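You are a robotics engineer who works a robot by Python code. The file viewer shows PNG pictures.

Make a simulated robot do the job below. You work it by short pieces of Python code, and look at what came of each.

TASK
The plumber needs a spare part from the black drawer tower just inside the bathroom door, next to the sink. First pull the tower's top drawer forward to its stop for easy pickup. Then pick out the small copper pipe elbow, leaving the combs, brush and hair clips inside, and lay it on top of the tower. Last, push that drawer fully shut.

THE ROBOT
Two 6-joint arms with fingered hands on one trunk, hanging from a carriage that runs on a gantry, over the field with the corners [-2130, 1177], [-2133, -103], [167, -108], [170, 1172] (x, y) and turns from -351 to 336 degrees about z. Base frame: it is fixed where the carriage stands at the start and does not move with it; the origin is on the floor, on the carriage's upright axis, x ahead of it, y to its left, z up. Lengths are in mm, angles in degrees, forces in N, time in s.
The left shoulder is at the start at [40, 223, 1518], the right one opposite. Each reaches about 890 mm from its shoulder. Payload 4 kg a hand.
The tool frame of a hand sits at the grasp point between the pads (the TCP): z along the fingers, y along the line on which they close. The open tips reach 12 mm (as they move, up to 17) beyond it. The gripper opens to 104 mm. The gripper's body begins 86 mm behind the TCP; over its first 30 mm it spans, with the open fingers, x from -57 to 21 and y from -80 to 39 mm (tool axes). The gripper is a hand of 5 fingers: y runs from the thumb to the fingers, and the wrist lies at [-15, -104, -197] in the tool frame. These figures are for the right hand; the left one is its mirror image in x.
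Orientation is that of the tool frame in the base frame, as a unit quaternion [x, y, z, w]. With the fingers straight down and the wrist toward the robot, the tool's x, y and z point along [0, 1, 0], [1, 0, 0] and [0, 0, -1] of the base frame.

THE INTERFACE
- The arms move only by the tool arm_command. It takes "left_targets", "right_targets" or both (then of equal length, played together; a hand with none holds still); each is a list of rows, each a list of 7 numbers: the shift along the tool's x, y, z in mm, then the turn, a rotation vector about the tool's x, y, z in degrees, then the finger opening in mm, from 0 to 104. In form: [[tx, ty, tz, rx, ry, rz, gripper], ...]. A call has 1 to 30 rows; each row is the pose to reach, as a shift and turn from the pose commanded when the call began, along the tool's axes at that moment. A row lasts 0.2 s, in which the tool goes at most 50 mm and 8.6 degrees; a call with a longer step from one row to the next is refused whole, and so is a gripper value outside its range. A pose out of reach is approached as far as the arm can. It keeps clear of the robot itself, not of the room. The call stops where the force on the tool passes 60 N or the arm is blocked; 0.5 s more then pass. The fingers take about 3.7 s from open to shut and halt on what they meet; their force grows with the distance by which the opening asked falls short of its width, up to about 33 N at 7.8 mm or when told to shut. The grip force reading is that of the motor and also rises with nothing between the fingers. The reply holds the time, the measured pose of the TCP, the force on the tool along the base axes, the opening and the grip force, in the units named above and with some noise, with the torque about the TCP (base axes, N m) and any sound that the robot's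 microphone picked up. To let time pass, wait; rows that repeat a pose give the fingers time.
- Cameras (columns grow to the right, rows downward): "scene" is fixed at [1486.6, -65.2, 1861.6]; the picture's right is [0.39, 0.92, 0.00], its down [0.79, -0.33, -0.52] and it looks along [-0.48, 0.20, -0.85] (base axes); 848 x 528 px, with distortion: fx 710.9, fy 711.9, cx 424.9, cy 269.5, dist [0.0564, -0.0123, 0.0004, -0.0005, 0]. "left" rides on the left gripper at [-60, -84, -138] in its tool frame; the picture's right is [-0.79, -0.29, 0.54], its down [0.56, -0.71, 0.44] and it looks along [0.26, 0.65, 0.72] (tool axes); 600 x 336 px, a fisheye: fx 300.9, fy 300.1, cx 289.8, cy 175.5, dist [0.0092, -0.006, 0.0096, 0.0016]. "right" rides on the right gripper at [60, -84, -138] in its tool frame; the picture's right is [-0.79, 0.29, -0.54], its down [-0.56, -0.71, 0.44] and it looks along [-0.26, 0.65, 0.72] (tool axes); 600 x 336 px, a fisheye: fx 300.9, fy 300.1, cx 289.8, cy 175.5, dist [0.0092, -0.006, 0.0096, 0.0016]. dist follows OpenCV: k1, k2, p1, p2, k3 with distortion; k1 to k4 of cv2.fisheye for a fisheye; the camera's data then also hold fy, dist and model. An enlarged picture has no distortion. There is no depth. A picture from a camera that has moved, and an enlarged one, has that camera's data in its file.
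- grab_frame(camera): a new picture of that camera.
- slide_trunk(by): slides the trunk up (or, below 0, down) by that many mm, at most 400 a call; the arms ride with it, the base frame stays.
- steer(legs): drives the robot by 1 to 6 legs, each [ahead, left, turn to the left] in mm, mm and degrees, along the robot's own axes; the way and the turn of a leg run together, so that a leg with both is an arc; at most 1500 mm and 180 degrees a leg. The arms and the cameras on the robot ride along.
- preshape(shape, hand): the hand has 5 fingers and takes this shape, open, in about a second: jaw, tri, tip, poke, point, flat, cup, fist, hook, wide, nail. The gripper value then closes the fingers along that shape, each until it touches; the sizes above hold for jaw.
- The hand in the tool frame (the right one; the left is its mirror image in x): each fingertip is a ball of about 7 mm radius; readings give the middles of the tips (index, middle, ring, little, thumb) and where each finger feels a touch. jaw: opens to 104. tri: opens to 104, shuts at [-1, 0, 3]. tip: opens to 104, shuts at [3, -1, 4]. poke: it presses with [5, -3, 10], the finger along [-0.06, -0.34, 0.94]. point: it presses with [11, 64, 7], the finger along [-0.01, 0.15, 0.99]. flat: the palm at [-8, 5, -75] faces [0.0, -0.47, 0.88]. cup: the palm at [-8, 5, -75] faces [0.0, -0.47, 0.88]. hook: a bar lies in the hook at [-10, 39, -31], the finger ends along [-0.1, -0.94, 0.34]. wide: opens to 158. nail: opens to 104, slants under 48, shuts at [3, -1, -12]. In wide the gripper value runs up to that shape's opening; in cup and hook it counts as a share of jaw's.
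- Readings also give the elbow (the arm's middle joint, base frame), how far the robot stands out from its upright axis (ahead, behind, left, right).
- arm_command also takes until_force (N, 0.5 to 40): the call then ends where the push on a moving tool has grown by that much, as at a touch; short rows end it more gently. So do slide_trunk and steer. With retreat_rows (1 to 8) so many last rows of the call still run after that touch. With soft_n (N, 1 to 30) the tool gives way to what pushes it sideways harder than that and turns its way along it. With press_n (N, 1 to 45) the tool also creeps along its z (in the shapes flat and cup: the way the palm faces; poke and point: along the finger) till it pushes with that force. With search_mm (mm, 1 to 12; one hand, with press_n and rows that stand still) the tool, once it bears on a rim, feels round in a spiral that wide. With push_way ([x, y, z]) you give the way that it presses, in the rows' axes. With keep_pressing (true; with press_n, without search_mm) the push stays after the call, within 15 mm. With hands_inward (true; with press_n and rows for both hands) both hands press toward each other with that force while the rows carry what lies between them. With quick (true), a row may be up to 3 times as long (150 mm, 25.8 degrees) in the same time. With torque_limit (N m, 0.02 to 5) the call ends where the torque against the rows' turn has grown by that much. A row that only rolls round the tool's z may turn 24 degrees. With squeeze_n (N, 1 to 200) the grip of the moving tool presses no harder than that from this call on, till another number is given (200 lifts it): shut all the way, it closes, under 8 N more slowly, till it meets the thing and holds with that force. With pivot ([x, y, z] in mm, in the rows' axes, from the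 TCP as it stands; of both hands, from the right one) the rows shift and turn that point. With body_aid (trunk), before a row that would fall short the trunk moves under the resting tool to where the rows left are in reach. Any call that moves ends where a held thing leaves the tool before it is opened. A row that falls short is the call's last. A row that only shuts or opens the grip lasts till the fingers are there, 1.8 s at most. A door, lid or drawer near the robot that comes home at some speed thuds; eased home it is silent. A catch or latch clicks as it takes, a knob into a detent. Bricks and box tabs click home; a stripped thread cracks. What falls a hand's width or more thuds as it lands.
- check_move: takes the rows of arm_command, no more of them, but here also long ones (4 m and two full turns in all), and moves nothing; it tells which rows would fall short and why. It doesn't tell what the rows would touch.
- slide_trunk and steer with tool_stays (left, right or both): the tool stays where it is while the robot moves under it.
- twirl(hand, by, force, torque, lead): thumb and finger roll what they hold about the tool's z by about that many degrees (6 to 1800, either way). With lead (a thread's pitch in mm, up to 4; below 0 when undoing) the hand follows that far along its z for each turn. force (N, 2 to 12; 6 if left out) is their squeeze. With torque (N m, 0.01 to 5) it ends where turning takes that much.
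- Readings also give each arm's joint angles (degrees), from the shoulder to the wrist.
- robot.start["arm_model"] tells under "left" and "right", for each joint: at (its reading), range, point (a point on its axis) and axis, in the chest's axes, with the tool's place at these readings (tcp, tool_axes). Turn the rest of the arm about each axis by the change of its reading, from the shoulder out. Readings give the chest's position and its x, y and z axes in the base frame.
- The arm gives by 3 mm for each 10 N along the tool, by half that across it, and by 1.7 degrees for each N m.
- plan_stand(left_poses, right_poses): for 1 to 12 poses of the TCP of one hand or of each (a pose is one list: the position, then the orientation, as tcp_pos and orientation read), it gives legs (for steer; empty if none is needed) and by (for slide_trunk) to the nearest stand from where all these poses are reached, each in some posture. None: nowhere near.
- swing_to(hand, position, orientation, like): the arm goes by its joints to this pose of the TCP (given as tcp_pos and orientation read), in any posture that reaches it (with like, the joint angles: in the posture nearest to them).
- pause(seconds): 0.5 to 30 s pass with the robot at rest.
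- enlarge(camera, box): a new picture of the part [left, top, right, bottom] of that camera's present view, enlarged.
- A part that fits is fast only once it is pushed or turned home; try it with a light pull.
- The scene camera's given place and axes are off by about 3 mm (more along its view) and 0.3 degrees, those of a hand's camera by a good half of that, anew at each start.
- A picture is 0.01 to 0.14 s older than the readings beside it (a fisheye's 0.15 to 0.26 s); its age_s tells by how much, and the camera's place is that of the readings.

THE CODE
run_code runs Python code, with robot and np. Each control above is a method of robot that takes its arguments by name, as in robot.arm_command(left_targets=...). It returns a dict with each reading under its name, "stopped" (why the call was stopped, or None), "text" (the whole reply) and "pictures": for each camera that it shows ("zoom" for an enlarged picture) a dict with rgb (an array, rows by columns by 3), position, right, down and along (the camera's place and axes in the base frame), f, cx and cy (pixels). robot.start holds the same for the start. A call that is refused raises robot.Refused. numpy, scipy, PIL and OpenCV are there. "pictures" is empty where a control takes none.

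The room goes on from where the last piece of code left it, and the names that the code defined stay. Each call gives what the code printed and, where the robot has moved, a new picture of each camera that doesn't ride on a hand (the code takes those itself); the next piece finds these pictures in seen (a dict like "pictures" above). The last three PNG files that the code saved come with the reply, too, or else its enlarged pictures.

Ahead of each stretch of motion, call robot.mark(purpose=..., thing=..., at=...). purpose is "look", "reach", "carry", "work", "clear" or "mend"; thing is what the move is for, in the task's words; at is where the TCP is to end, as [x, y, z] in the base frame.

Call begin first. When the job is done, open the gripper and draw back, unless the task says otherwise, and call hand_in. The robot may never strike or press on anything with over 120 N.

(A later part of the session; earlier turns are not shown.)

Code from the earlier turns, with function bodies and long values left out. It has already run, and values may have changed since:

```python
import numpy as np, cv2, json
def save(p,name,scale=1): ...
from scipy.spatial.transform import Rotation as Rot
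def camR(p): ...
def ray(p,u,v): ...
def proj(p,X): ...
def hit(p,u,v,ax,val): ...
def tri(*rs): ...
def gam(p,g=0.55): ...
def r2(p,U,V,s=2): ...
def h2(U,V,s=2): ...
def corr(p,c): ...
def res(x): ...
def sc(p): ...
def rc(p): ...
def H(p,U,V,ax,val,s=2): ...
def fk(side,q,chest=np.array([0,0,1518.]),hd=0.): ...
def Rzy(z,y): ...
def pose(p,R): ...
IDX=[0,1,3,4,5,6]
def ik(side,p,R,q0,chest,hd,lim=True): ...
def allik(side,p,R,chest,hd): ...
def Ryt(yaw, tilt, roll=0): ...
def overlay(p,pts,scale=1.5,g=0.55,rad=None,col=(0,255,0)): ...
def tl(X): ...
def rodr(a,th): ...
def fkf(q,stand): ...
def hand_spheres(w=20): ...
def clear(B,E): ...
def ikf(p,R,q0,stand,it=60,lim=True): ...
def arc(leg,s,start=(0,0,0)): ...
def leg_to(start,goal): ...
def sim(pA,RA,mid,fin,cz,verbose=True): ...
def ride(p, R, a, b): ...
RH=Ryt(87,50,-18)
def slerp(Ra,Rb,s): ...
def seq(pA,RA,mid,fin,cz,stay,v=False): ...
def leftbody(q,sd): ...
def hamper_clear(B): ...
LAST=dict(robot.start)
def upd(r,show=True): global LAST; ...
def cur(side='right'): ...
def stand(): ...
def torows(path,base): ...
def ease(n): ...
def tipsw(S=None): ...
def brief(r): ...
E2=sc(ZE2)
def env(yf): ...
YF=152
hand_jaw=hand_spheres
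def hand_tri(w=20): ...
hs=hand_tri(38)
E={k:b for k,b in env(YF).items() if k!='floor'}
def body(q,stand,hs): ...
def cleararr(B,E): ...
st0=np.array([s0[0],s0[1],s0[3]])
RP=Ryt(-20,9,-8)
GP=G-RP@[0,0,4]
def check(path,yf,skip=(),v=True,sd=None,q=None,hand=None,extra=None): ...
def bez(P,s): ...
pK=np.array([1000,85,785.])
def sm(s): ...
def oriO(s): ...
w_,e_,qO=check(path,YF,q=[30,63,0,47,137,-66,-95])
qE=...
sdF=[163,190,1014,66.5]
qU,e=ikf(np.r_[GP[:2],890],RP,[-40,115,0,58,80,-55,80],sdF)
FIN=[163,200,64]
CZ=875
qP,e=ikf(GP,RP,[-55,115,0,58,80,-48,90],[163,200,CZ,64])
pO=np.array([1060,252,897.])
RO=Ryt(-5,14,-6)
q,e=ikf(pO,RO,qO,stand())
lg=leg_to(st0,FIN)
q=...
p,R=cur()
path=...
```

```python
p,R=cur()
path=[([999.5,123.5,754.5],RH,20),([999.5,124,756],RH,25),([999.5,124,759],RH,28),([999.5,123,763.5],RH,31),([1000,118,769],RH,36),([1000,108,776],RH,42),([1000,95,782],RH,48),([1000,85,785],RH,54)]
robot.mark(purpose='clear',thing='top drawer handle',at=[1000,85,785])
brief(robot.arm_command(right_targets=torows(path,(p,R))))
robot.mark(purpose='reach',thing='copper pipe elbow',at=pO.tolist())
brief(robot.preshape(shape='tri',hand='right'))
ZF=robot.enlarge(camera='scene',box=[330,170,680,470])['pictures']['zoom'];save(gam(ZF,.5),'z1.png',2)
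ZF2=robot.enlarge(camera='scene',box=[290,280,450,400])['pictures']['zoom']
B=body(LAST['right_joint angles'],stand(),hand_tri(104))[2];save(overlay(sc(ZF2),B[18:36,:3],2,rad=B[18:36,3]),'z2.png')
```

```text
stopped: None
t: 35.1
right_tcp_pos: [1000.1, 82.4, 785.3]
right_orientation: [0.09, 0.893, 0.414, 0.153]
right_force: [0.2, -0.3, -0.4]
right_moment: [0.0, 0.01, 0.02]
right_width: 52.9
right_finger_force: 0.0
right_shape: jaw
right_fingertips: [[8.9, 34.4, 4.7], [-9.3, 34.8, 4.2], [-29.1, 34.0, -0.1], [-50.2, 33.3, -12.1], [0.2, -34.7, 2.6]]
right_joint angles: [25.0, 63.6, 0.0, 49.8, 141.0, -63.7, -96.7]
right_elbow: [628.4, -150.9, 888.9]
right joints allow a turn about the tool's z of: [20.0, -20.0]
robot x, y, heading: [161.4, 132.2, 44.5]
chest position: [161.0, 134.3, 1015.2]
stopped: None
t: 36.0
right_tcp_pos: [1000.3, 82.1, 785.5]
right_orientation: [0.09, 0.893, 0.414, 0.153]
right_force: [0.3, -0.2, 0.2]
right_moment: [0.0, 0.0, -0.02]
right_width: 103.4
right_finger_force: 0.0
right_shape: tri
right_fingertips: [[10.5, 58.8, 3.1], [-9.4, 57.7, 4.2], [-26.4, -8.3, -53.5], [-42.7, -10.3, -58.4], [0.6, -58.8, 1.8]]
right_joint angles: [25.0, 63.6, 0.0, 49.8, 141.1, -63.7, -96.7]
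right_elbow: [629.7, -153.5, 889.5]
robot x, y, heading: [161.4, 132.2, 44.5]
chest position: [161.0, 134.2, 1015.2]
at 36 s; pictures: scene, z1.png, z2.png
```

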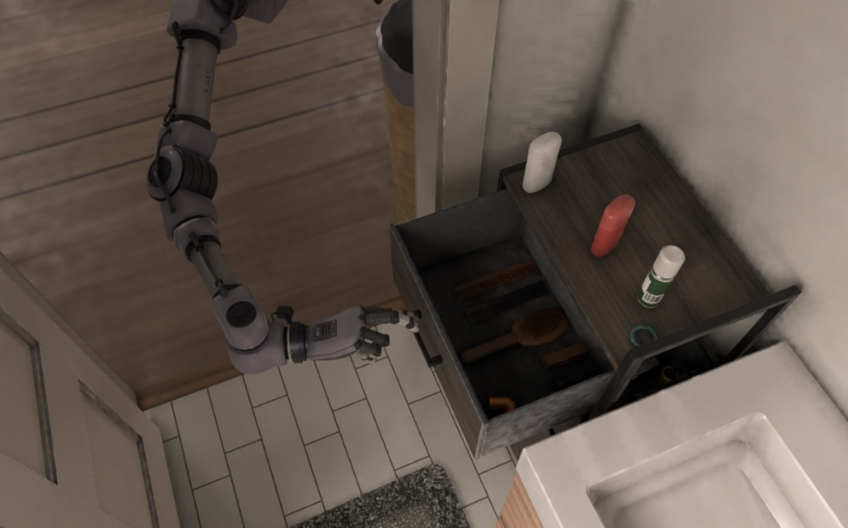

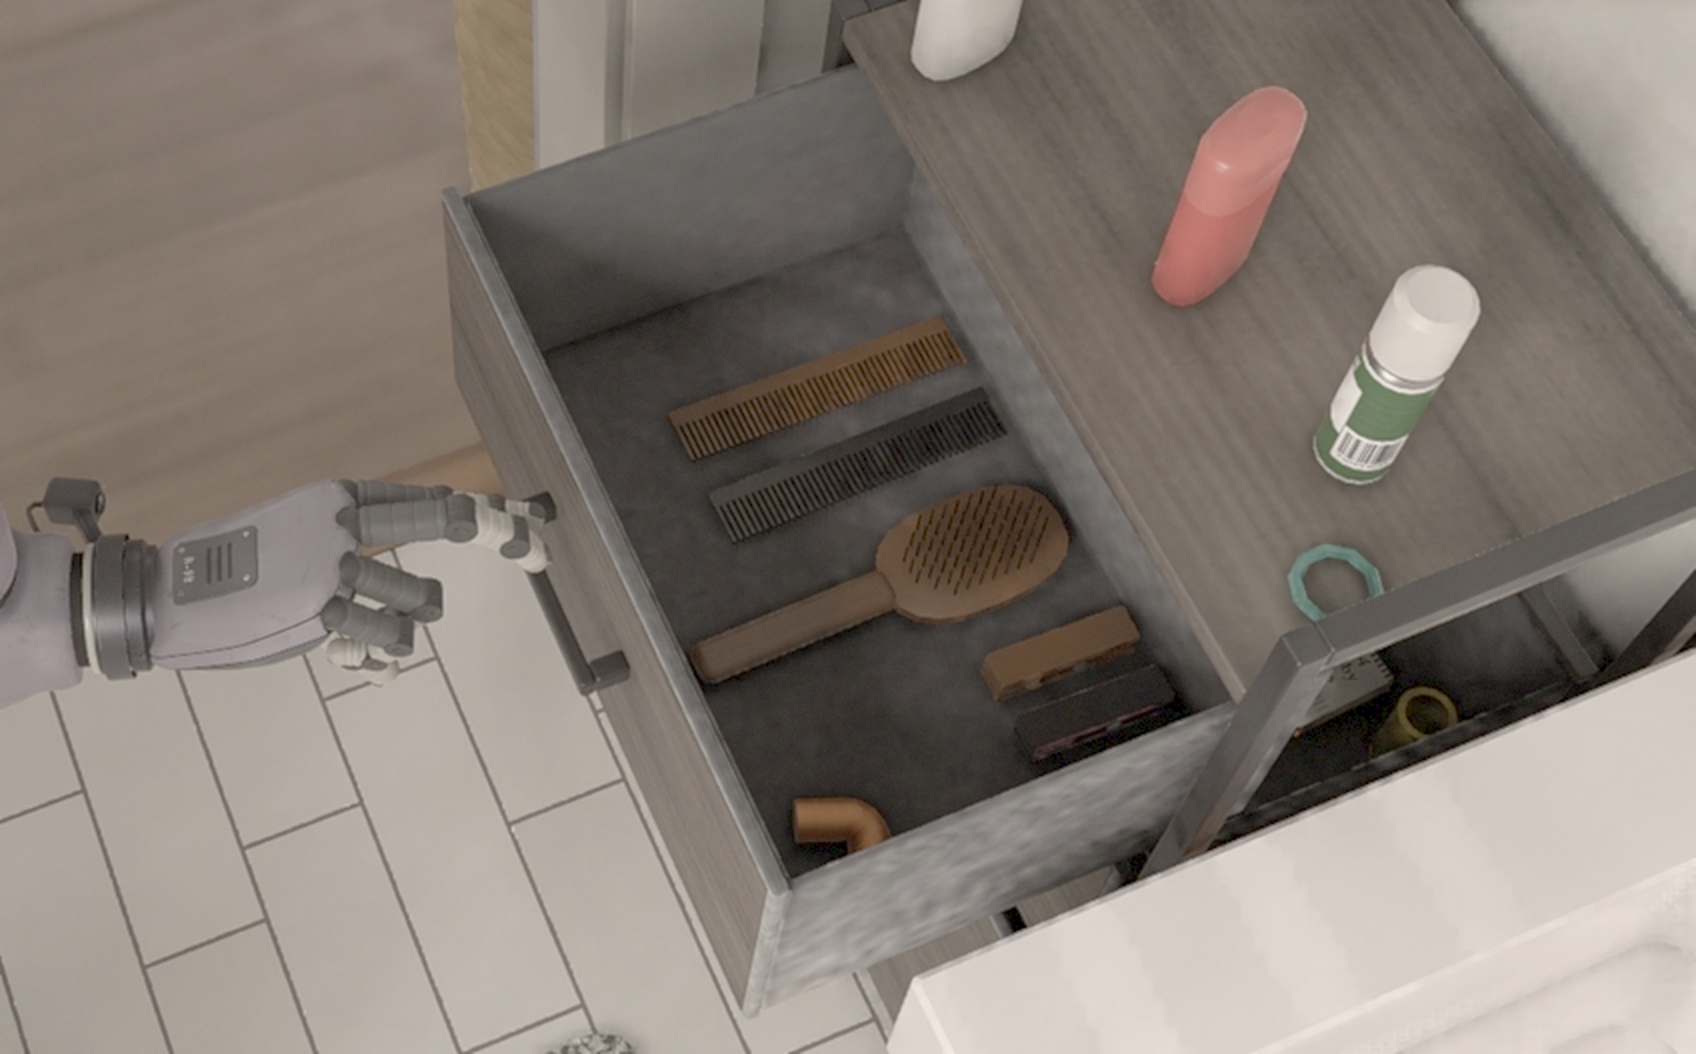

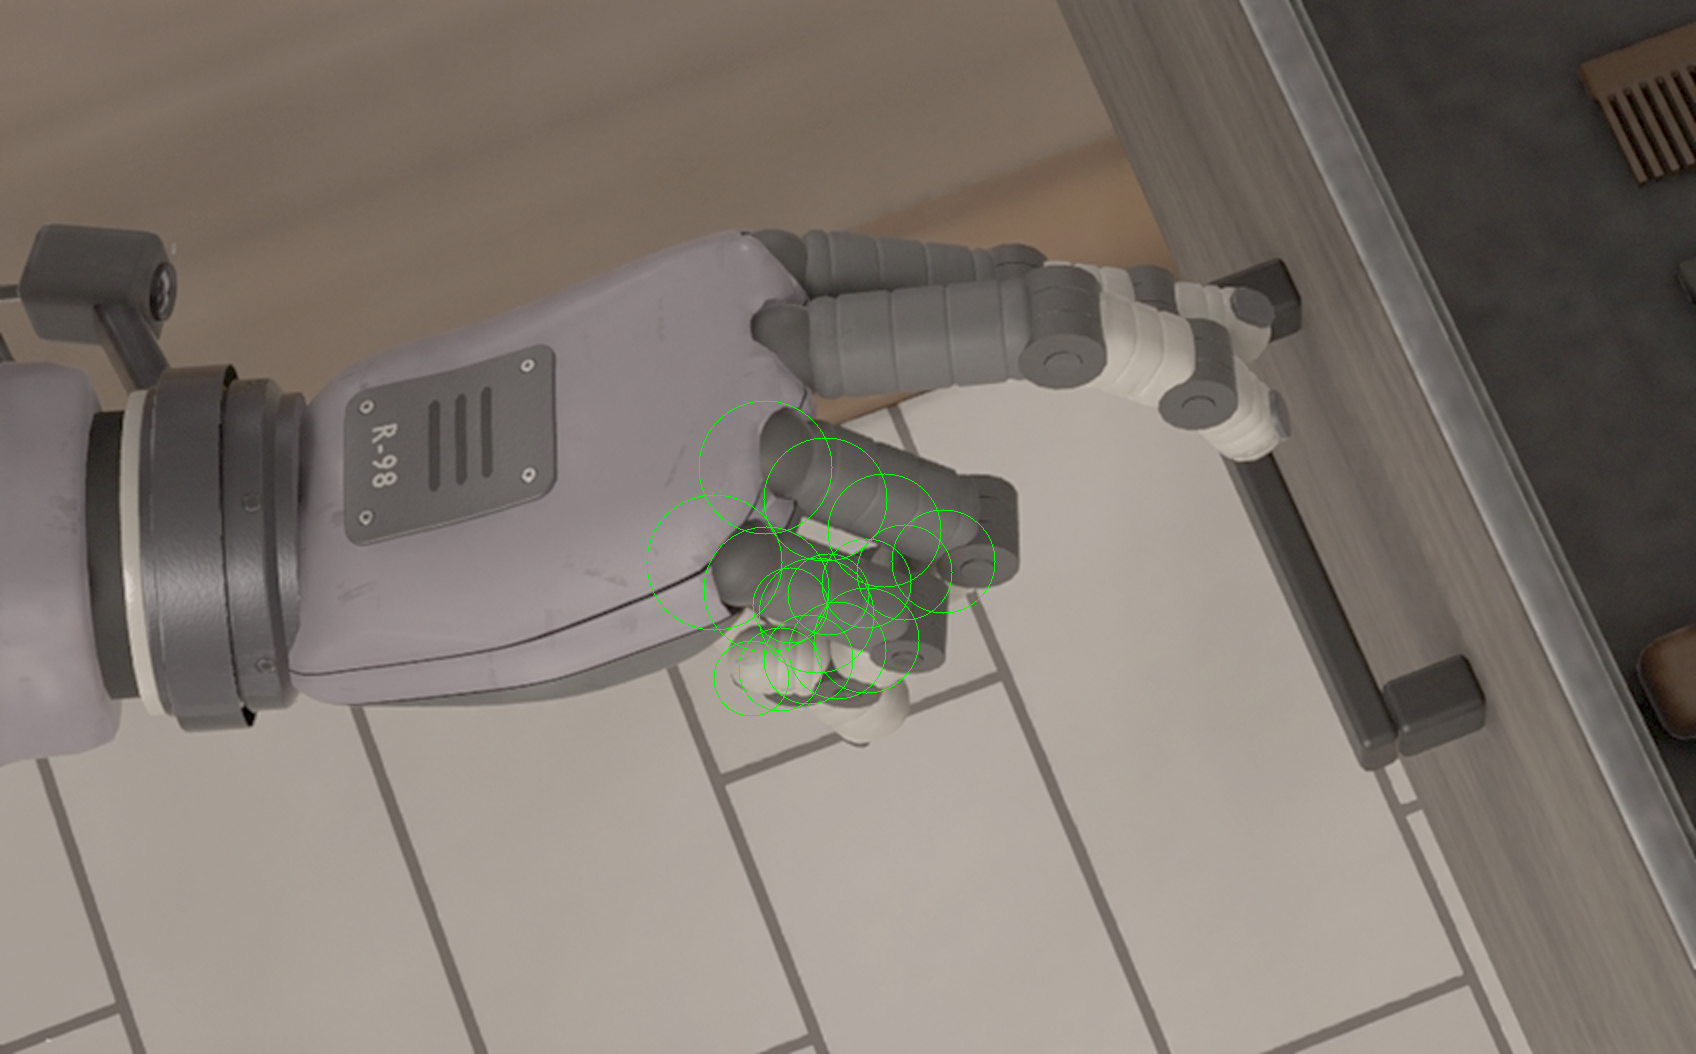

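```python
def hand_tri(w=20):
    S=hand_jaw(w).copy()
    for k,(m_,p,t) in zip((2,3),[([-29,25,-79],[-28,22,-33],[-26,-8,-50]),([-47,17,-85],[-46,15,-42],[-43,-10,-56])]):
        for i,s in enumerate(np.linspace(0,1,4)): S[9*k+i,:3]=np.array(m_)*(1-s)+np.array(p)*s
        for i,s in enumerate(np.linspace(0,1,5)): S[9*k+4+i,:3]=np.array(p)*(1-s)+np.array(t)*s
    return S
def steps(rows):
    r=np.vstack([np.zeros(7),rows]);Rs=Rot.from_rotvec(r[:,3:6],degrees=True)
    return np.linalg.norm(np.diff(r[:,:3],axis=0),axis=1).max().round(1),np.degrees((Rs[:-1].inv()*Rs[1:]).magnitude()).max().round(1),np.linalg.norm(np.diff(r[:,3:6],axis=0),axis=1).max().round(1)
pK,_=cur()
def oriO(s): return Ryt(87+(-5-87)*np.clip((s-0.12)/0.88,0,1)**1.15,50+(14-50)*min(1,1-(1-s)**2),-18+12*s)
path=[(bez([pK,[1010,82,880],[1045,135,905],pO],s),oriO(s),max(40,104-5*(i+1))) for i,s in enumerate(ease(22))]
w_,e_,qO=check(path,YF);rows=torows(path,cur());print(steps(rows));c=robot.check_move(right_targets=rows);print(c['text'])
if w_>12 and c['text'].startswith('every'):
    robot.mark(purpose='reach',thing='copper pipe elbow',at=pO.tolist())
    brief(robot.arm_command(right_targets=rows))
    ZG=robot.enlarge(camera='right',box=[100,100,400,336])['pictures']['zoom'];save(gam(ZG,.55),'z2.png',2)
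```

```text
[1001.   82.  791.] [ 25.  64.  51. 139. -63. -95.] 0.0 [('front', (21.1, 8)), ('bar', (60.2, 8))]
[1002.   82.  798.] [ 26.  65.  53. 136. -63. -92.] 0.0 [('front', (21.9, 8)), ('bar', (64.4, 8))]
[1003.   83.  807.] [ 27.  65.  55. 132. -63. -88.] 0.0 [('front', (23.2, 8)), ('bar', (69.8, 8))]
[1005.   84.  817.] [ 28.  66.  57. 128. -63. -84.] 0.0 [('front', (25.4, 8)), ('bar', (73.5, 45))]
[1007.   86.  827.] [ 26.  68.  63. 125. -58. -78.] 0.0 [('front', (28.3, 8)), ('bar', (75.5, 45))]
[1010.   89.  837.] [ 23.  70.  70. 120. -52. -70.] 0.0 [('front', (31.8, 8)), ('bar', (78.6, 45))]
[1013.   94.  847.] [ 21.  71.  76. 111. -46. -58.] 0.0 [('front', (35.9, 8)), ('bar', (82.3, 45))]
[1016.   99.  856.] [ 20.  71.  81.  98. -44. -44.] 0.0 [('front', (40.3, 8)), ('bar', (86.3, 45))]
[1020.  106.  865.] [ 23.  68.  85.  83. -47. -30.] 0.0 [('front', (44.6, 8)), ('bar', (90.4, 45))]
[1024.  114.  873.] [ 27.  63.  87.  68. -53. -19.] 0.0 [('front', (48.9, 8)), ('bar', (94.5, 45))]
[1028.  123.  880.] [ 33.  57.  87.  55. -60. -12.] 0.0 [('front', (53.0, 8)), ('bar', (98.8, 45))]
[1032.  134.  885.] [ 38.  51.  86.  43. -67.  -7.] 0.1 [('front', (50.9, 45)), ('bar', (103.5, 45))]
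[1037.  146.  890.] [ 44.  44.  84.  32. -72.  -4.] 0.0 [('front', (48.0, 45)), ('bar', (108.6, 45))]
[1041.  158.  893.] [ 48.  39.  80.  21. -76.  -1.] 0.0 [('front', (47.8, 45)), ('nside', (103.8, 78))]
[1045.  172.  896.] [ 52.  33.  76.  12. -78.   3.] 0.0 [('front', (50.2, 45)), ('nside', (85.5, 77))]
[1048.  186.  897.] [ 56.  29.  71.   3. -78.   6.] 0.0 [('front', (53.2, 45)), ('nside', (74.5, 76))]
[1051.  199.  898.] [ 59.  25.  66.  -5. -78.  11.] 0.0 [('front', (59.1, 45)), ('nside', (72.5, 76))]
[1054.  213.  898.] [ 63.  22.  60. -11. -77.  16.] 0.0 [('front', (67.3, 45)), ('nside', (76.9, 75))]
[1056.  225.  898.] [ 65.  20.  54. -17. -76.  21.] 0.0 [('front', (76.4, 45)), ('nside', (84.4, 75))]
[1058.  236.  898.] [ 68.  18.  49. -22. -75.  26.] 0.0 [('white', (76.2, 87)), ('front', (85.5, 45))]
[1059.  245.  897.] [ 70.  16.  44. -26. -74.  30.] 0.0 [('white', (63.5, 87)), ('wall', (89.3, 75))]
[1060.  252.  897.] [ 72.  15.  39. -29. -73.  34.] 0.0 [('white', (54.3, 86)), ('wall', (81.4, 75))]
(np.float64(14.3), np.float64(6.5), np.float64(6.6))
every row is in reach
right fingertips at the last pose, as now bent (base frame): [[1120.0, 257.0, 907.0], [1117.0, 237.0, 908.0], [1038.0, 233.0, 949.0], [1034.0, 218.0, 955.0], [1005.0, 257.0, 881.0]]
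stopped: None
t: 40.9
right_tcp_pos: [1061.0, 252.5, 896.7]
right_orientation: [0.736, 0.664, 0.041, 0.124]
right_force: [-0.4, -0.2, -1.2]
right_moment: [0.02, 0.02, 0.0]
right_width: 40.2
right_finger_force: 0.1
right_shape: tri
right_fingertips: [[7.7, 27.1, 3.7], [-9.5, 27.1, 4.0], [-26.6, -7.0, -55.2], [-41.8, -10.1, -61.8], [-0.5, -28.4, 3.5]]
right_joint angles: [72.8, 15.2, 0.0, 38.2, -29.2, -72.7, 34.1]
right_elbow: [641.0, 167.1, 944.6]
right joints allow a turn about the tool's z of: [20.0, -60.0]
robot x, y, heading: [161.4, 132.2, 44.5]
chest position: [160.9, 134.2, 1015.2]
at 41 s; pictures: scene, z2.png
```

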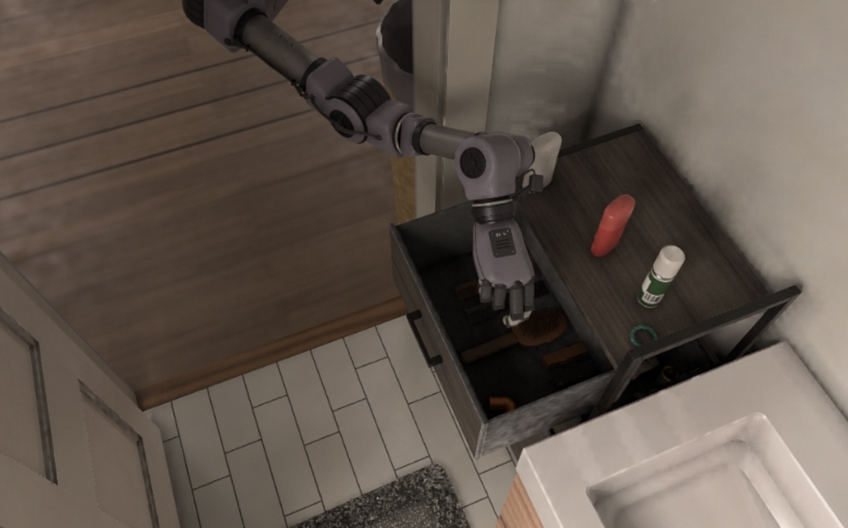

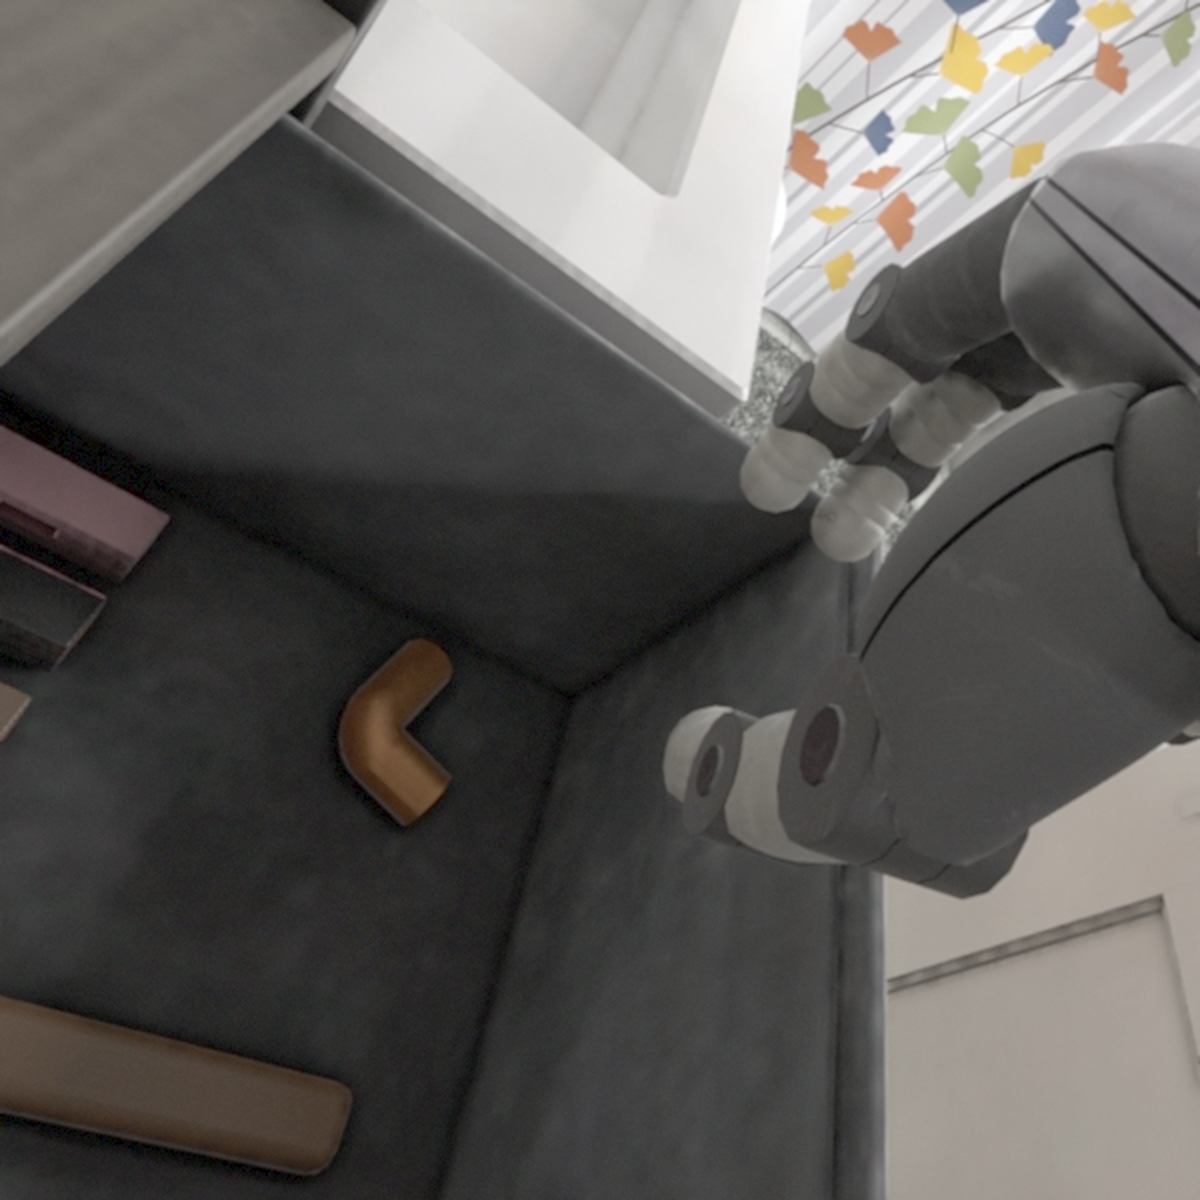

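```python
Gc=rc(ZG)
print('end1',*tri(r2(E2,616,501),r2(Gc,429,802)),'corner',*tri(r2(E2,928,494),r2(Gc,362,730)))
print('floor corner',H(Gc,572,698,2,649),'end2',H(Gc,432,660,2,660))
s0=stand();st0=np.array([s0[0],s0[1],s0[3]]);lg=leg_to(st0,FIN);print(lg)
robot.mark(purpose='reach',thing='copper pipe elbow',at=pO.tolist())
brief(robot.steer(legs=[[float(v) for v in lg]],tool_stays='right'))
sd=stand();print(sd)
pU=np.r_[GP[:2],890];qU,e=ikf(pU,RP,[-45,123,0,56,88,-55,78],sd);print(qU,e);q=np.array(LAST['right_joint angles'])
for s in np.linspace(0,1,9):
    p,R,B=body(q+(qU-q)*s,sd,hand_tri(40));c=clear(B,env(YF));ks=sorted(c,key=lambda k:c[k][0])[:3];print(p,[(k,c[k]) for k in ks])
print(ikf(GP,RP,qU,[sd[0],sd[1],CZ,sd[3]]))
print('left',hamper_clear(leftbody(LAST['left_joint angles'],[sd[0],sd[1],CZ,sd[3]])[2]),LAST['left_tcp_pos'])
ZLw3=robot.enlarge(camera='left',box=[0,0,600,336])['pictures']['zoom'];save(gam(ZLw3),'z3.png',1.5)
```

```text
end1 [1119.2  215.8  656.8] [0.245456970223448, 0.24545697022338142] corner [1132.8  249.4  658.3] [0.10605244373112512, 0.10605244373102313]
floor corner [1189.7  167.4  649. ] end2 [1169.1  235.9  660. ]
[np.float64(54.91145137062835), np.float64(36.886175875216026), np.float64(19.437549419861398)]
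stopped: None
t: 44.5
right_tcp_pos: [1060.7, 256.1, 896.2]
right_orientation: [0.735, 0.666, 0.044, 0.123]
right_force: [-0.1, -0.1, 0.1]
right_moment: [-0.02, 0.02, -0.01]
right_width: 40.2
right_finger_force: 0.1
right_shape: tri
right_fingertips: [[7.7, 27.1, 3.7], [-9.5, 27.1, 4.0], [-26.6, -7.0, -55.2], [-41.8, -10.1, -61.8], [-0.5, -28.4, 3.5]]
right_joint angles: [30.5, 64.0, 0.0, 81.1, 14.3, -89.9, 47.8]
right_elbow: [701.6, 96.9, 899.9]
robot x, y, heading: [165.3, 201.9, 64.1]
chest position: [163.8, 201.1, 1014.8]
[163.8, 201.1, 1014.8, np.float64(64.19597774989938)]
[-46.4 123.2   0.   56.2  89.  -54.8  78.7] 0.0008614878344450135
[1060.6  256.6  896.1] [('front', (46.6, 75)), ('nside', (51.4, 75)), ('white', (51.7, 87))]
[1074.6  211.2  867.4] [('front', (47.0, 17)), ('nside', (77.9, 76)), ('white', (82.6, 87))]
[1084.8  169.8  853.8] [('front', (13.9, 45)), ('fside', (75.0, 8)), ('bar', (86.2, 45))]
[1093.   137.7  853.6] [('front', (14.7, 45)), ('fside', (68.0, 8)), ('bar', (79.8, 45))]
[1100.7  119.6  863.2] [('front', (32.2, 45)), ('fside', (71.3, 8)), ('bar', (90.7, 45))]
[1108.5  118.7  877.5] [('front', (43.6, 45)), ('fside', (74.9, 8)), ('bar', (106.4, 45))]
[1116.   136.6  890.7] [('front', (49.8, 45)), ('fside', (74.9, 8)), ('bar', (121.3, 45))]
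[1121.8  172.7  896.7] [('front', (57.1, 45)), ('fside', (75.7, 8)), ('sink', (130.2, 8))]
[1123.2  224.9  890. ] [('front', (69.5, 17)), ('fside', (69.6, 8)), ('red', (89.5, 66))]
(array([-57.5, 122.6,   0. ,  57.1,  87.8, -46.8,  87.9]), np.float64(0.0012152489855782175))
left 165.36902734756444 [-89.6, 510.2, 474.2]
at 45 s; pictures: scene, z3.png
```

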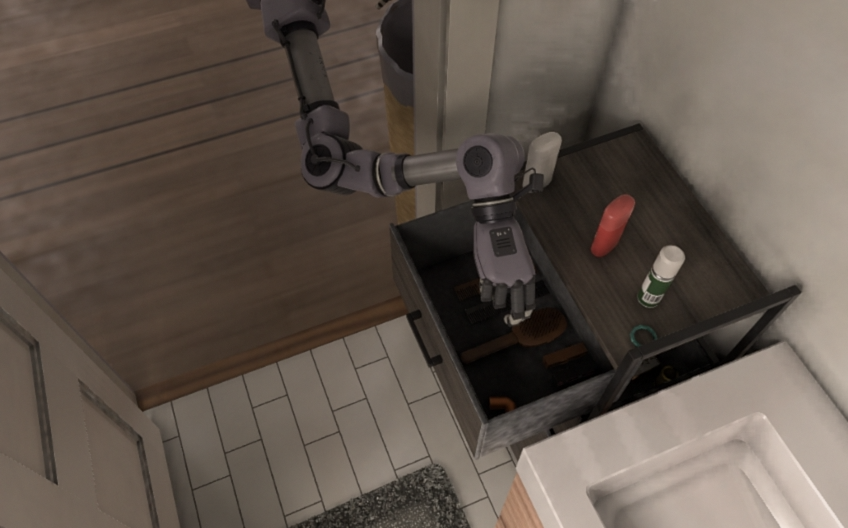

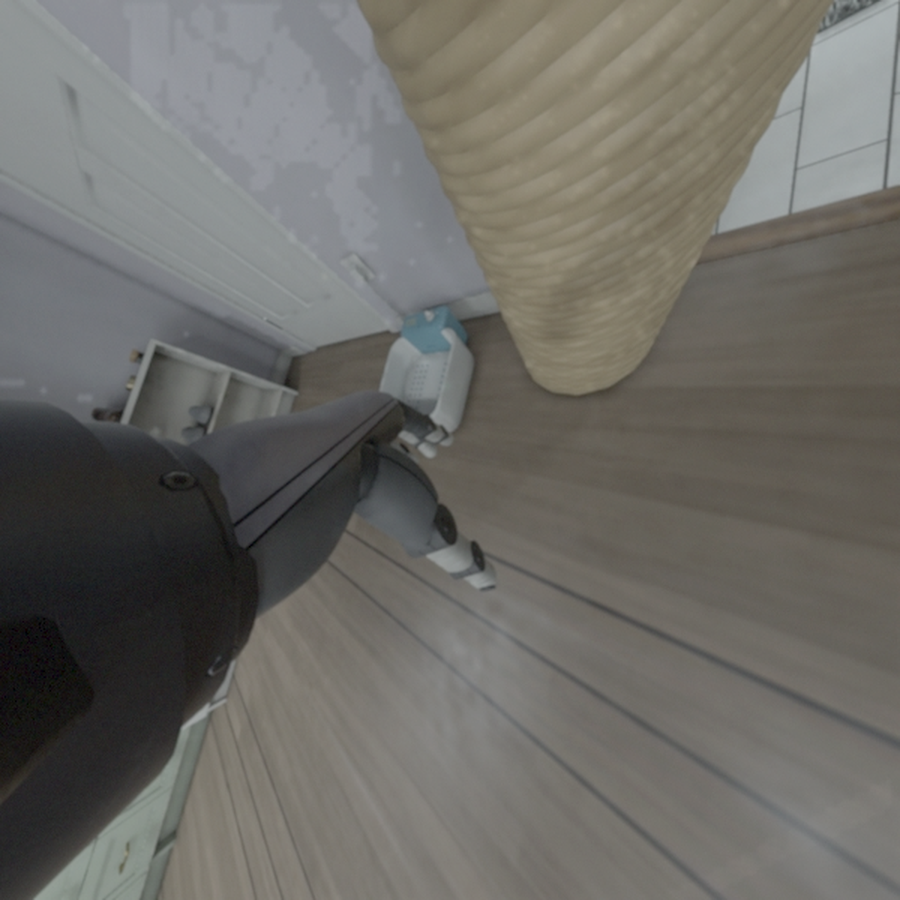

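```python
e1=np.array([1119.0,215.8,657.5]);ec=np.array([1132.4,249.6,657.5]);u1=(ec-e1)/np.linalg.norm(ec-e1)
G=e1+u1*10+[0,0,2];GP=G-RP@[0,0,4]
pU=np.r_[GP[0]-3,GP[1]+6,930];qU,e=ikf(pU,RP,qU,sd);print(qU,e);wc=1e9
for s in np.linspace(0,1,21):
    wc=min(wc,cleararr(body(q+(qU-q)*s,sd,hand_tri(40))[2],env(YF)).min())
print(wc)
if wc>20:
    robot.mark(purpose='reach',thing='copper pipe elbow',at=pU.tolist())
    brief(robot.swing_to(hand='right',position=pU.tolist(),orientation=Rot.from_matrix(RP).as_quat().tolist(),like=qU.tolist()))
    sd=stand()
    for dz in (0,70,140):
        p,R,B=body(LAST['right_joint angles'],[sd[0],sd[1],sd[2]-dz,sd[3]],hand_tri(40));c=clear(B,env(YF));ks=sorted(c,key=lambda k:c[k][0])[:4];print(p,[(k,c[k]) for k in ks])
```

```text
[-43.2 125.3   0.   54.8  91.3 -58.1  74.8] 3.4210606392438974e-05
19.726282046727246
at 45 s; pictures: none, as the robot has not moved
```

```python
pU=np.r_[GP[0]-3,GP[1]+8,948];qU,e=ikf(pU,RP,qU,sd);print(qU,e);wc=1e9
for s in np.linspace(0,1,21):
    wc=min(wc,cleararr(body(q+(qU-q)*s,sd,hand_tri(40))[2],env(YF)).min())
print(wc)
if wc>20:
    robot.mark(purpose='reach',thing='copper pipe elbow',at=pU.tolist())
    brief(robot.swing_to(hand='right',position=pU.tolist(),orientation=Rot.from_matrix(RP).as_quat().tolist(),like=qU.tolist()))
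    sd=stand()
    for dz in (0,70,140):
        p,R,B=body(LAST['right_joint angles'],[sd[0],sd[1],sd[2]-dz,sd[3]],hand_tri(40));c=clear(B,env(YF));ks=sorted(c,key=lambda k:c[k][0])[:4];print(p,[(k,c[k]) for k in ks])
```

```text
[-42.9 126.6   0.   52.7  93.6 -59.2  72.2] 0.01727077749411293
20.547364533534505
stopped: None
t: 48.1
right_tcp_pos: [1118.6, 234.0, 947.8]
right_orientation: [0.819, 0.564, -0.013, 0.103]
right_force: [-0.4, -0.3, -0.4]
right_moment: [0.0, -0.04, -0.02]
right_width: 40.2
right_finger_force: 0.1
right_shape: tri
right_fingertips: [[7.7, 27.1, 3.7], [-9.5, 27.1, 4.0], [-26.6, -7.0, -55.2], [-41.8, -10.1, -61.8], [-0.5, -28.4, 3.5]]
right_joint angles: [-43.6, 126.9, 0.0, 52.0, 94.5, -59.1, 72.0]
right_elbow: [699.7, 166.6, 1142.8]
robot x, y, heading: [165.3, 201.9, 64.1]
chest position: [163.9, 201.1, 1015.1]
[1119.8  234.9  947.9] [('wall', (101.5, 73)), ('red', (115.7, 66)), ('white', (123.8, 87)), ('fside', (124.1, 8))]
[1119.8  234.9  877.9] [('fside', (61.3, 8)), ('front', (66.0, 17)), ('red', (75.6, 66)), ('white', (85.7, 86))]
[1119.8  234.9  807.9] [('fside', (30.5, 6)), ('front', (33.3, 30)), ('top', (60.5, 87)), ('red', (70.6, 66))]
at 48 s; pictures: scene
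```

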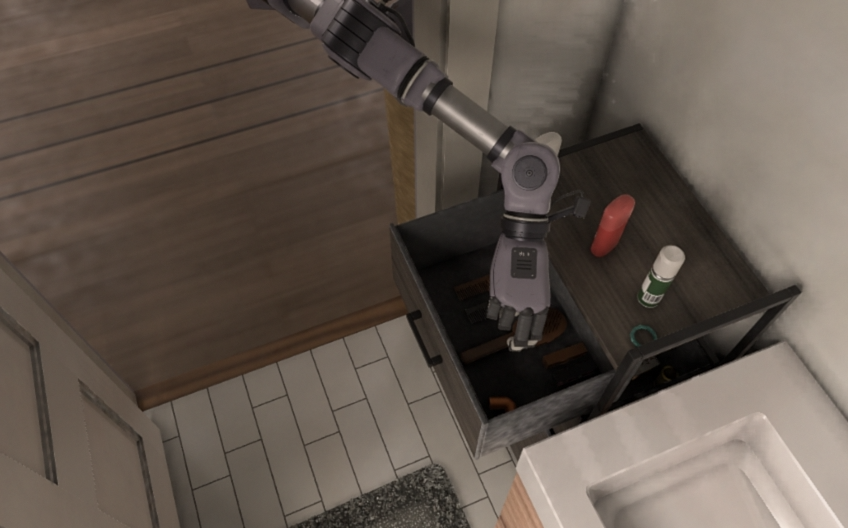

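```python
pV=np.r_[GP[:2],700]
robot.mark(purpose='reach',thing='copper pipe elbow',at=pV.tolist())
r=upd(robot.slide_trunk(by=-140),False);print(r['stopped'],stand(),LAST['right_tcp_pos'])
ZH1=robot.enlarge(camera='right',box=[160,170,340,336])['pictures']['zoom']
p,R=cur();path=[(p+(pV-p)*s,slerp(R,RP,s),40) for s in ease(8)]
w_,e_,_=check(path,YF);rows=torows(path,cur());c=robot.check_move(right_targets=rows);print(c['text'])
if r['stopped'] is None and w_>8 and c['text'].startswith('every'):
    brief(robot.arm_command(right_targets=rows))
    ZH2=robot.enlarge(camera='right',box=[190,140,370,320])['pictures']['zoom']
    ZH3=robot.enlarge(camera='scene',box=[420,280,580,440])['pictures']['zoom']
    el=np.array([e1,ec,ec+36*np.array([u1[1],-u1[0],0])])
    save(overlay(rc(ZH1),el,2),'z1.png');save(overlay(rc(ZH2),np.vstack([tipsw()[[0,1,4]],el]),2,rad=[7,7,7,.5,.5,.5]),'z2.png');save(gam(ZH3),'z3.png',2)
```

```text
None [163.6, 200.4, 875.4, np.float64(64.20113617841375)] [1119.6, 234.8, 808.9]
[1120.  234.  801.] [-44. 127.  53.  94. -59.  73.] 0.1 [('front', (28.1, 30)), ('fside', (28.9, 5))]
[1120.  233.  788.] [-44. 126.  54.  93. -58.  75.] 0.0 [('front', (20.7, 30)), ('fside', (25.8, 12))]
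[1121.  232.  772.] [-45. 125.  55.  91. -57.  77.] 0.0 [('front', (17.4, 30)), ('fside', (24.4, 12))]
[1121.  230.  754.] [-46. 124.  56.  90. -55.  79.] 0.0 [('front', (15.9, 30)), ('top', (20.8, 66))]
[1121.  229.  737.] [-48. 123.  57.  89. -54.  81.] 0.0 [('top', (13.0, 66)), ('front', (14.5, 30))]
[1122.  228.  721.] [-50. 123.  57.  88. -52.  83.] 0.0 [('top', (13.0, 66)), ('front', (13.2, 30))]
[1122.  226.  708.] [-51. 123.  58.  88. -51.  84.] 0.0 [('front', (12.2, 30)), ('top', (14.5, 66))]
[1122.  226.  700.] [-52. 122.  58.  87. -50.  85.] 0.1 [('front', (11.5, 30)), ('top', (17.3, 66))]
every row is in reach
right fingertips at the last pose, as now bent (base frame): [[1151.0, 222.0, 698.0], [1144.0, 205.0, 701.0], [1101.0, 213.0, 755.0], [1092.0, 201.0, 764.0], [1096.0, 233.0, 692.0]]
stopped: None
t: 52.2
right_tcp_pos: [1122.2, 226.2, 698.9]
right_orientation: [0.816, 0.568, -0.012, 0.103]
right_force: [0.4, 0.2, 0.3]
right_moment: [-0.02, -0.02, 0.01]
right_width: 40.2
right_finger_force: 0.0
right_shape: tri
right_fingertips: [[7.7, 27.1, 3.7], [-9.5, 27.1, 4.0], [-26.6, -7.0, -55.2], [-41.8, -10.1, -61.8], [-0.5, -28.4, 3.5]]
right_joint angles: [-52.3, 122.4, 0.0, 57.8, 87.3, -50.1, 84.6]
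right_elbow: [715.7, 162.5, 963.5]
right joints allow a turn about the tool's z of: [20.0, -40.0]
robot x, y, heading: [165.3, 201.9, 64.1]
chest position: [163.3, 200.2, 875.4]
at 52 s; pictures: scene, z1.png, z2.png, z3.png
```

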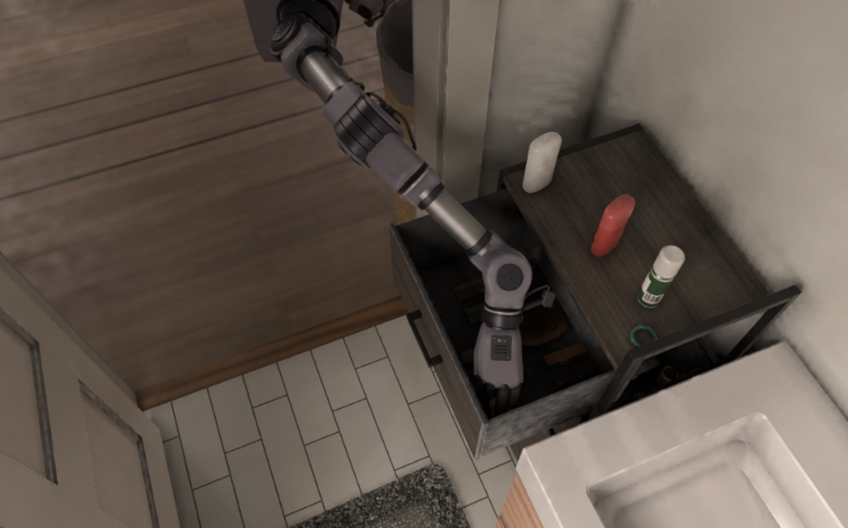

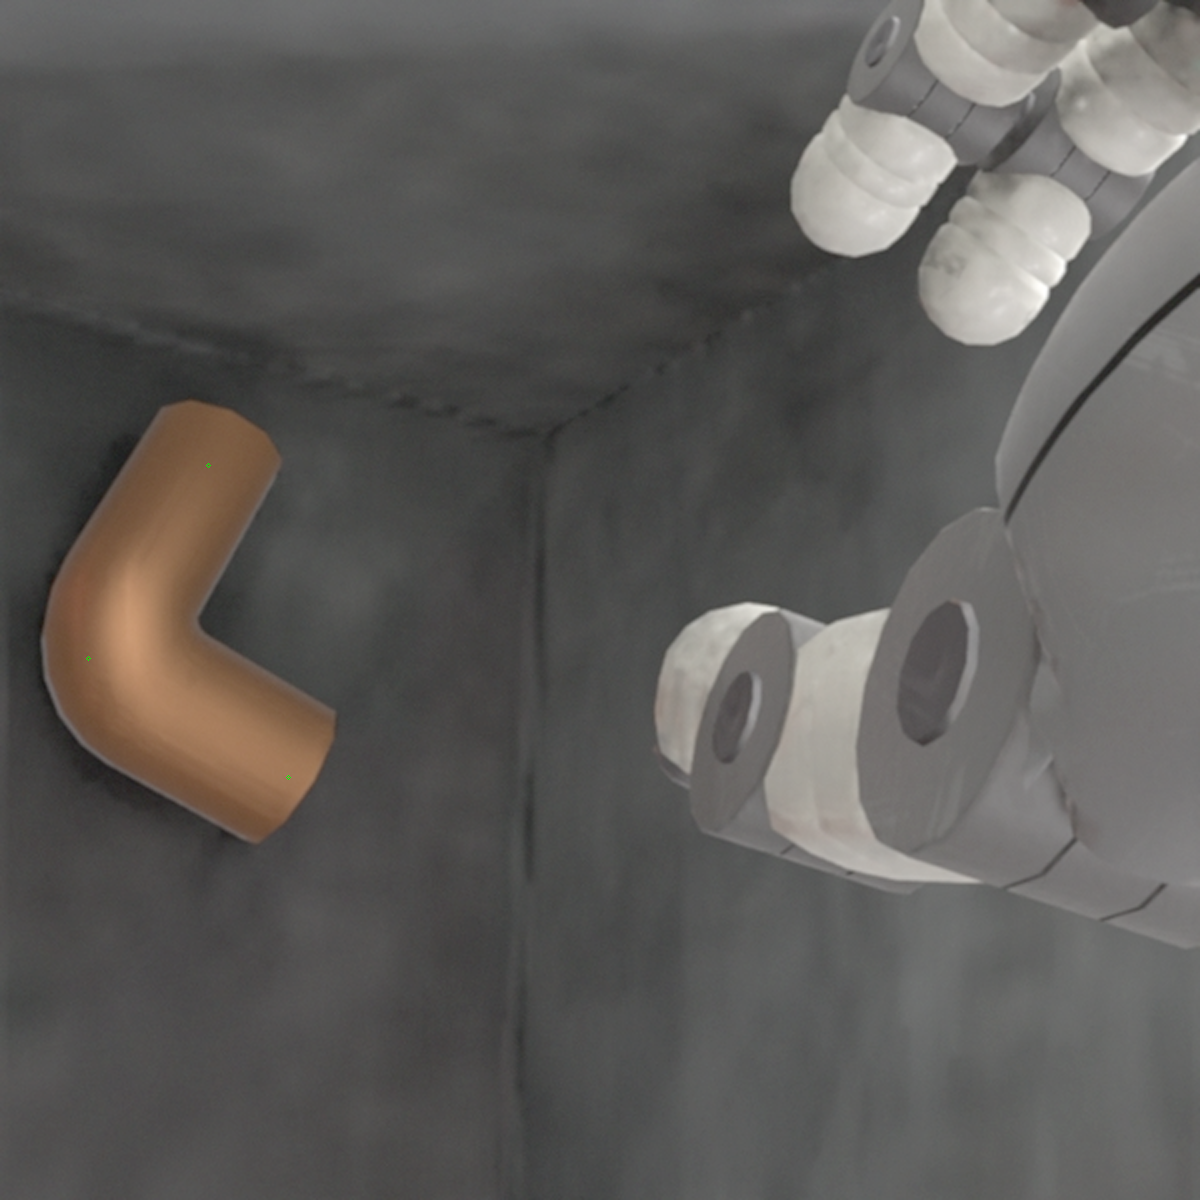

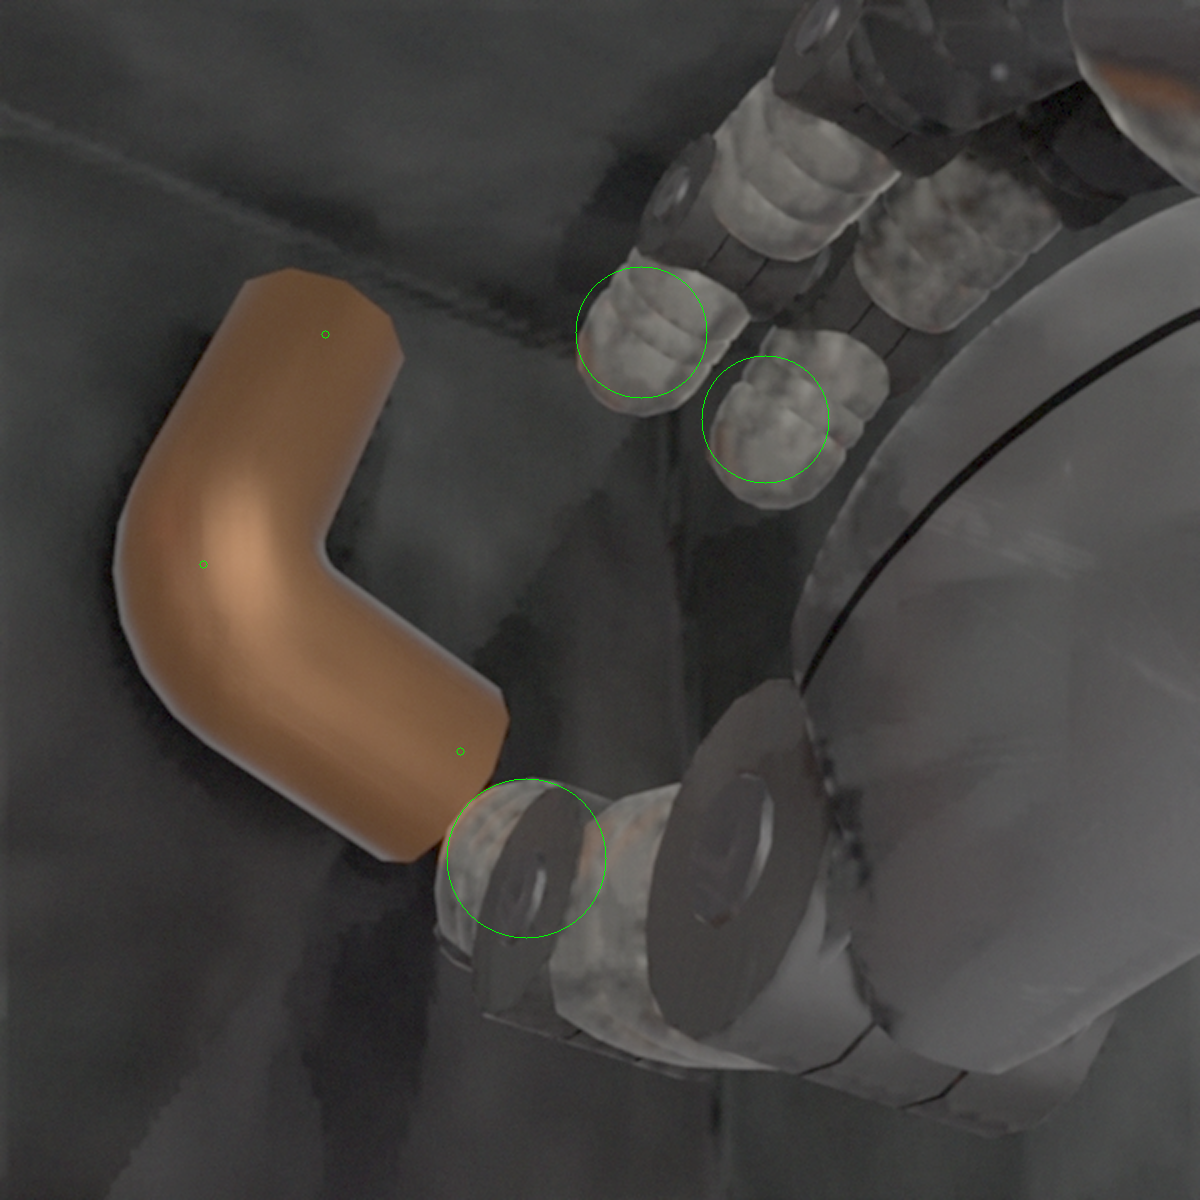

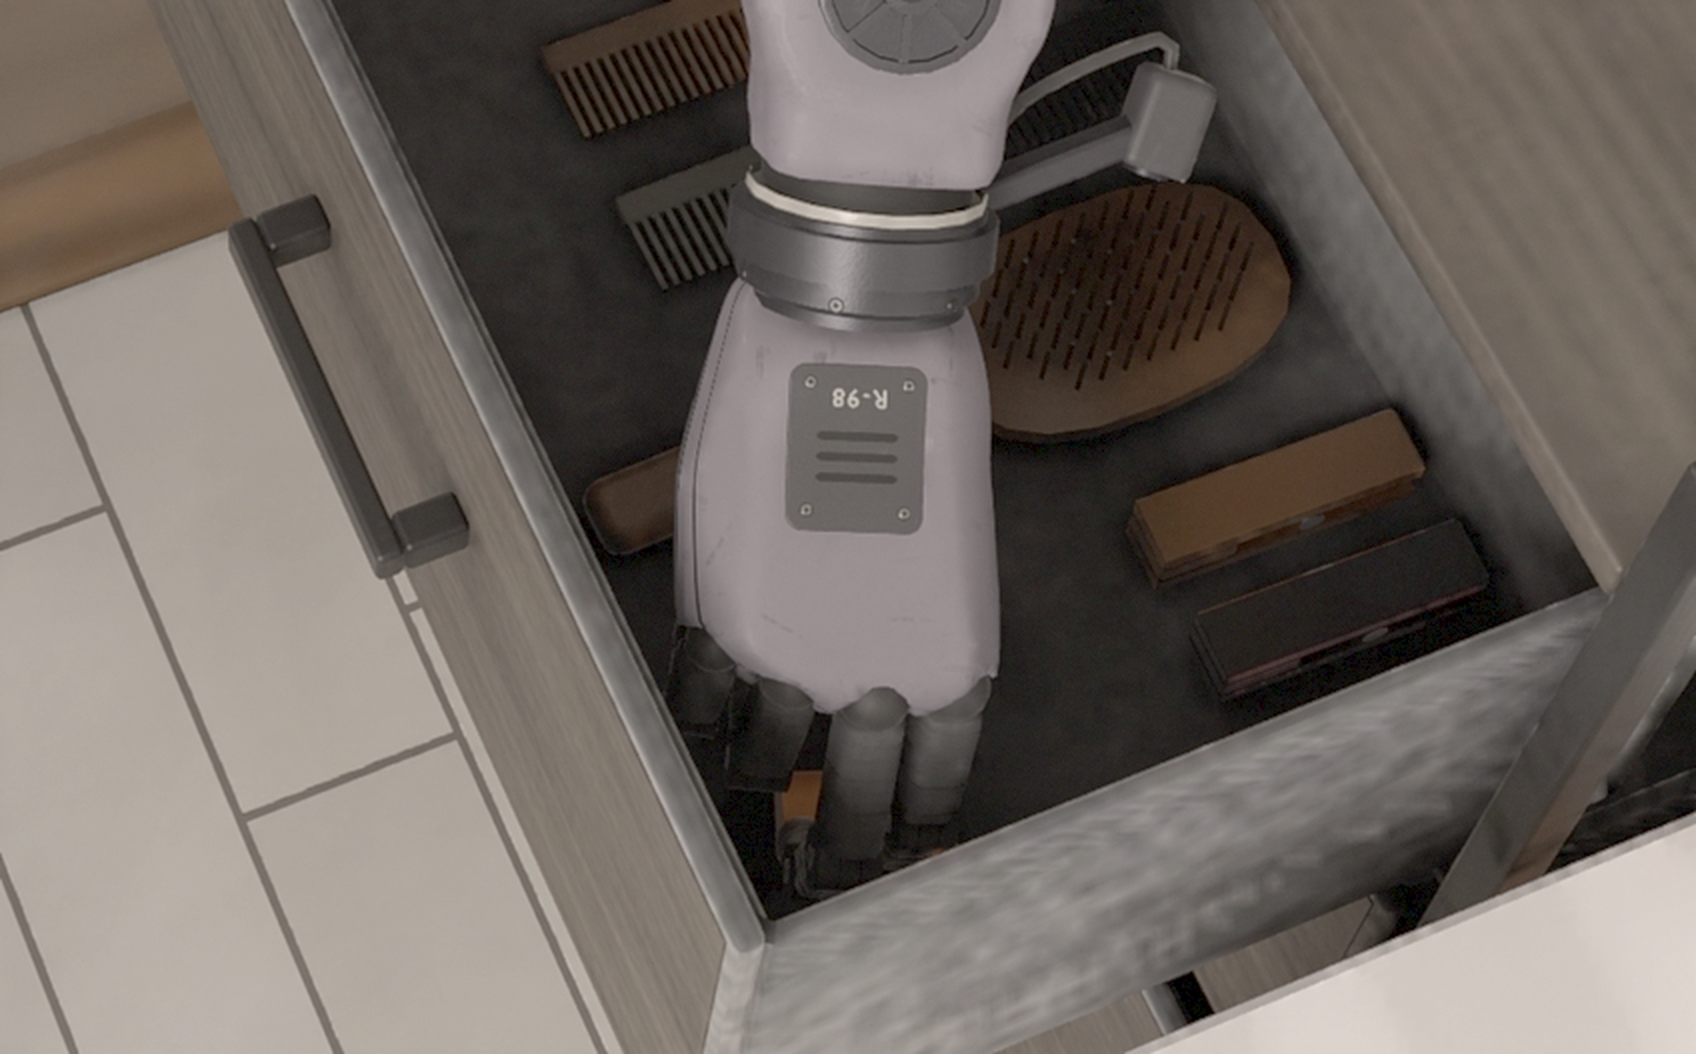

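```python
H1,H2=rc(ZH1),rc(ZH2)
a=tri(r2(E2,616,501),r2(H2,445,775),r2(H1,296,777));b=tri(r2(E2,928,494),r2(H2,178,578),r2(H1,82,655));print(a,b)
print(tri(r2(E2,616,501),r2(H2,445,775)))
zc=a[0][2]
e1=H(H2,445,775,2,zc);e2=H(H2,324,321,2,zc);print(e1,e2,np.linalg.norm(e2-e1))
d=(e2-e1)/np.linalg.norm(e2-e1);u1=Rot.from_euler('z',45,degrees=True).apply(d);u2=np.array([u1[1],-u1[0],0]);Lg=np.linalg.norm(e2-e1)/2**.5;print(np.degrees(np.arctan2(u1[1],u1[0])),Lg)
p,R=cur();F=np.array([u1,u2,[0,0,1]])
print((tipsw()-p)@F.T, (p-e1)@F.T)
# diameter check gives distance
print(np.linalg.norm(H(H2,502,690,2,zc)-H(H2,388,861,2,zc)))
```

```text
(array([1118.4,  215.2,  655.5]), [0.742628655771484, 1.6532608480647695, 1.7613830434592959]) (array([1132.3,  250.2,  655. ]), [0.49871655729765246, 0.9474769383571352, 1.2094125072453534])
(array([1117.7,  215.8,  654.3]), [0.6290975370050961, 0.6290975370048315])
[1116.7  216.4  655.5] [1169.1  235.3  655.5] 55.67172703911677
64.89477140996158 39.36585570972594
[[  9.7  26.7  -0.5]
 [ -7.4  28.    1.6]
 [-20.1 -14.1  56.6]
 [-34.6 -17.1  64.6]
 [ -3.6 -27.3  -7.7]] [11.2  0.8 43.4]
27.01588493280447
at 52 s; pictures: none, as the robot has not moved
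```

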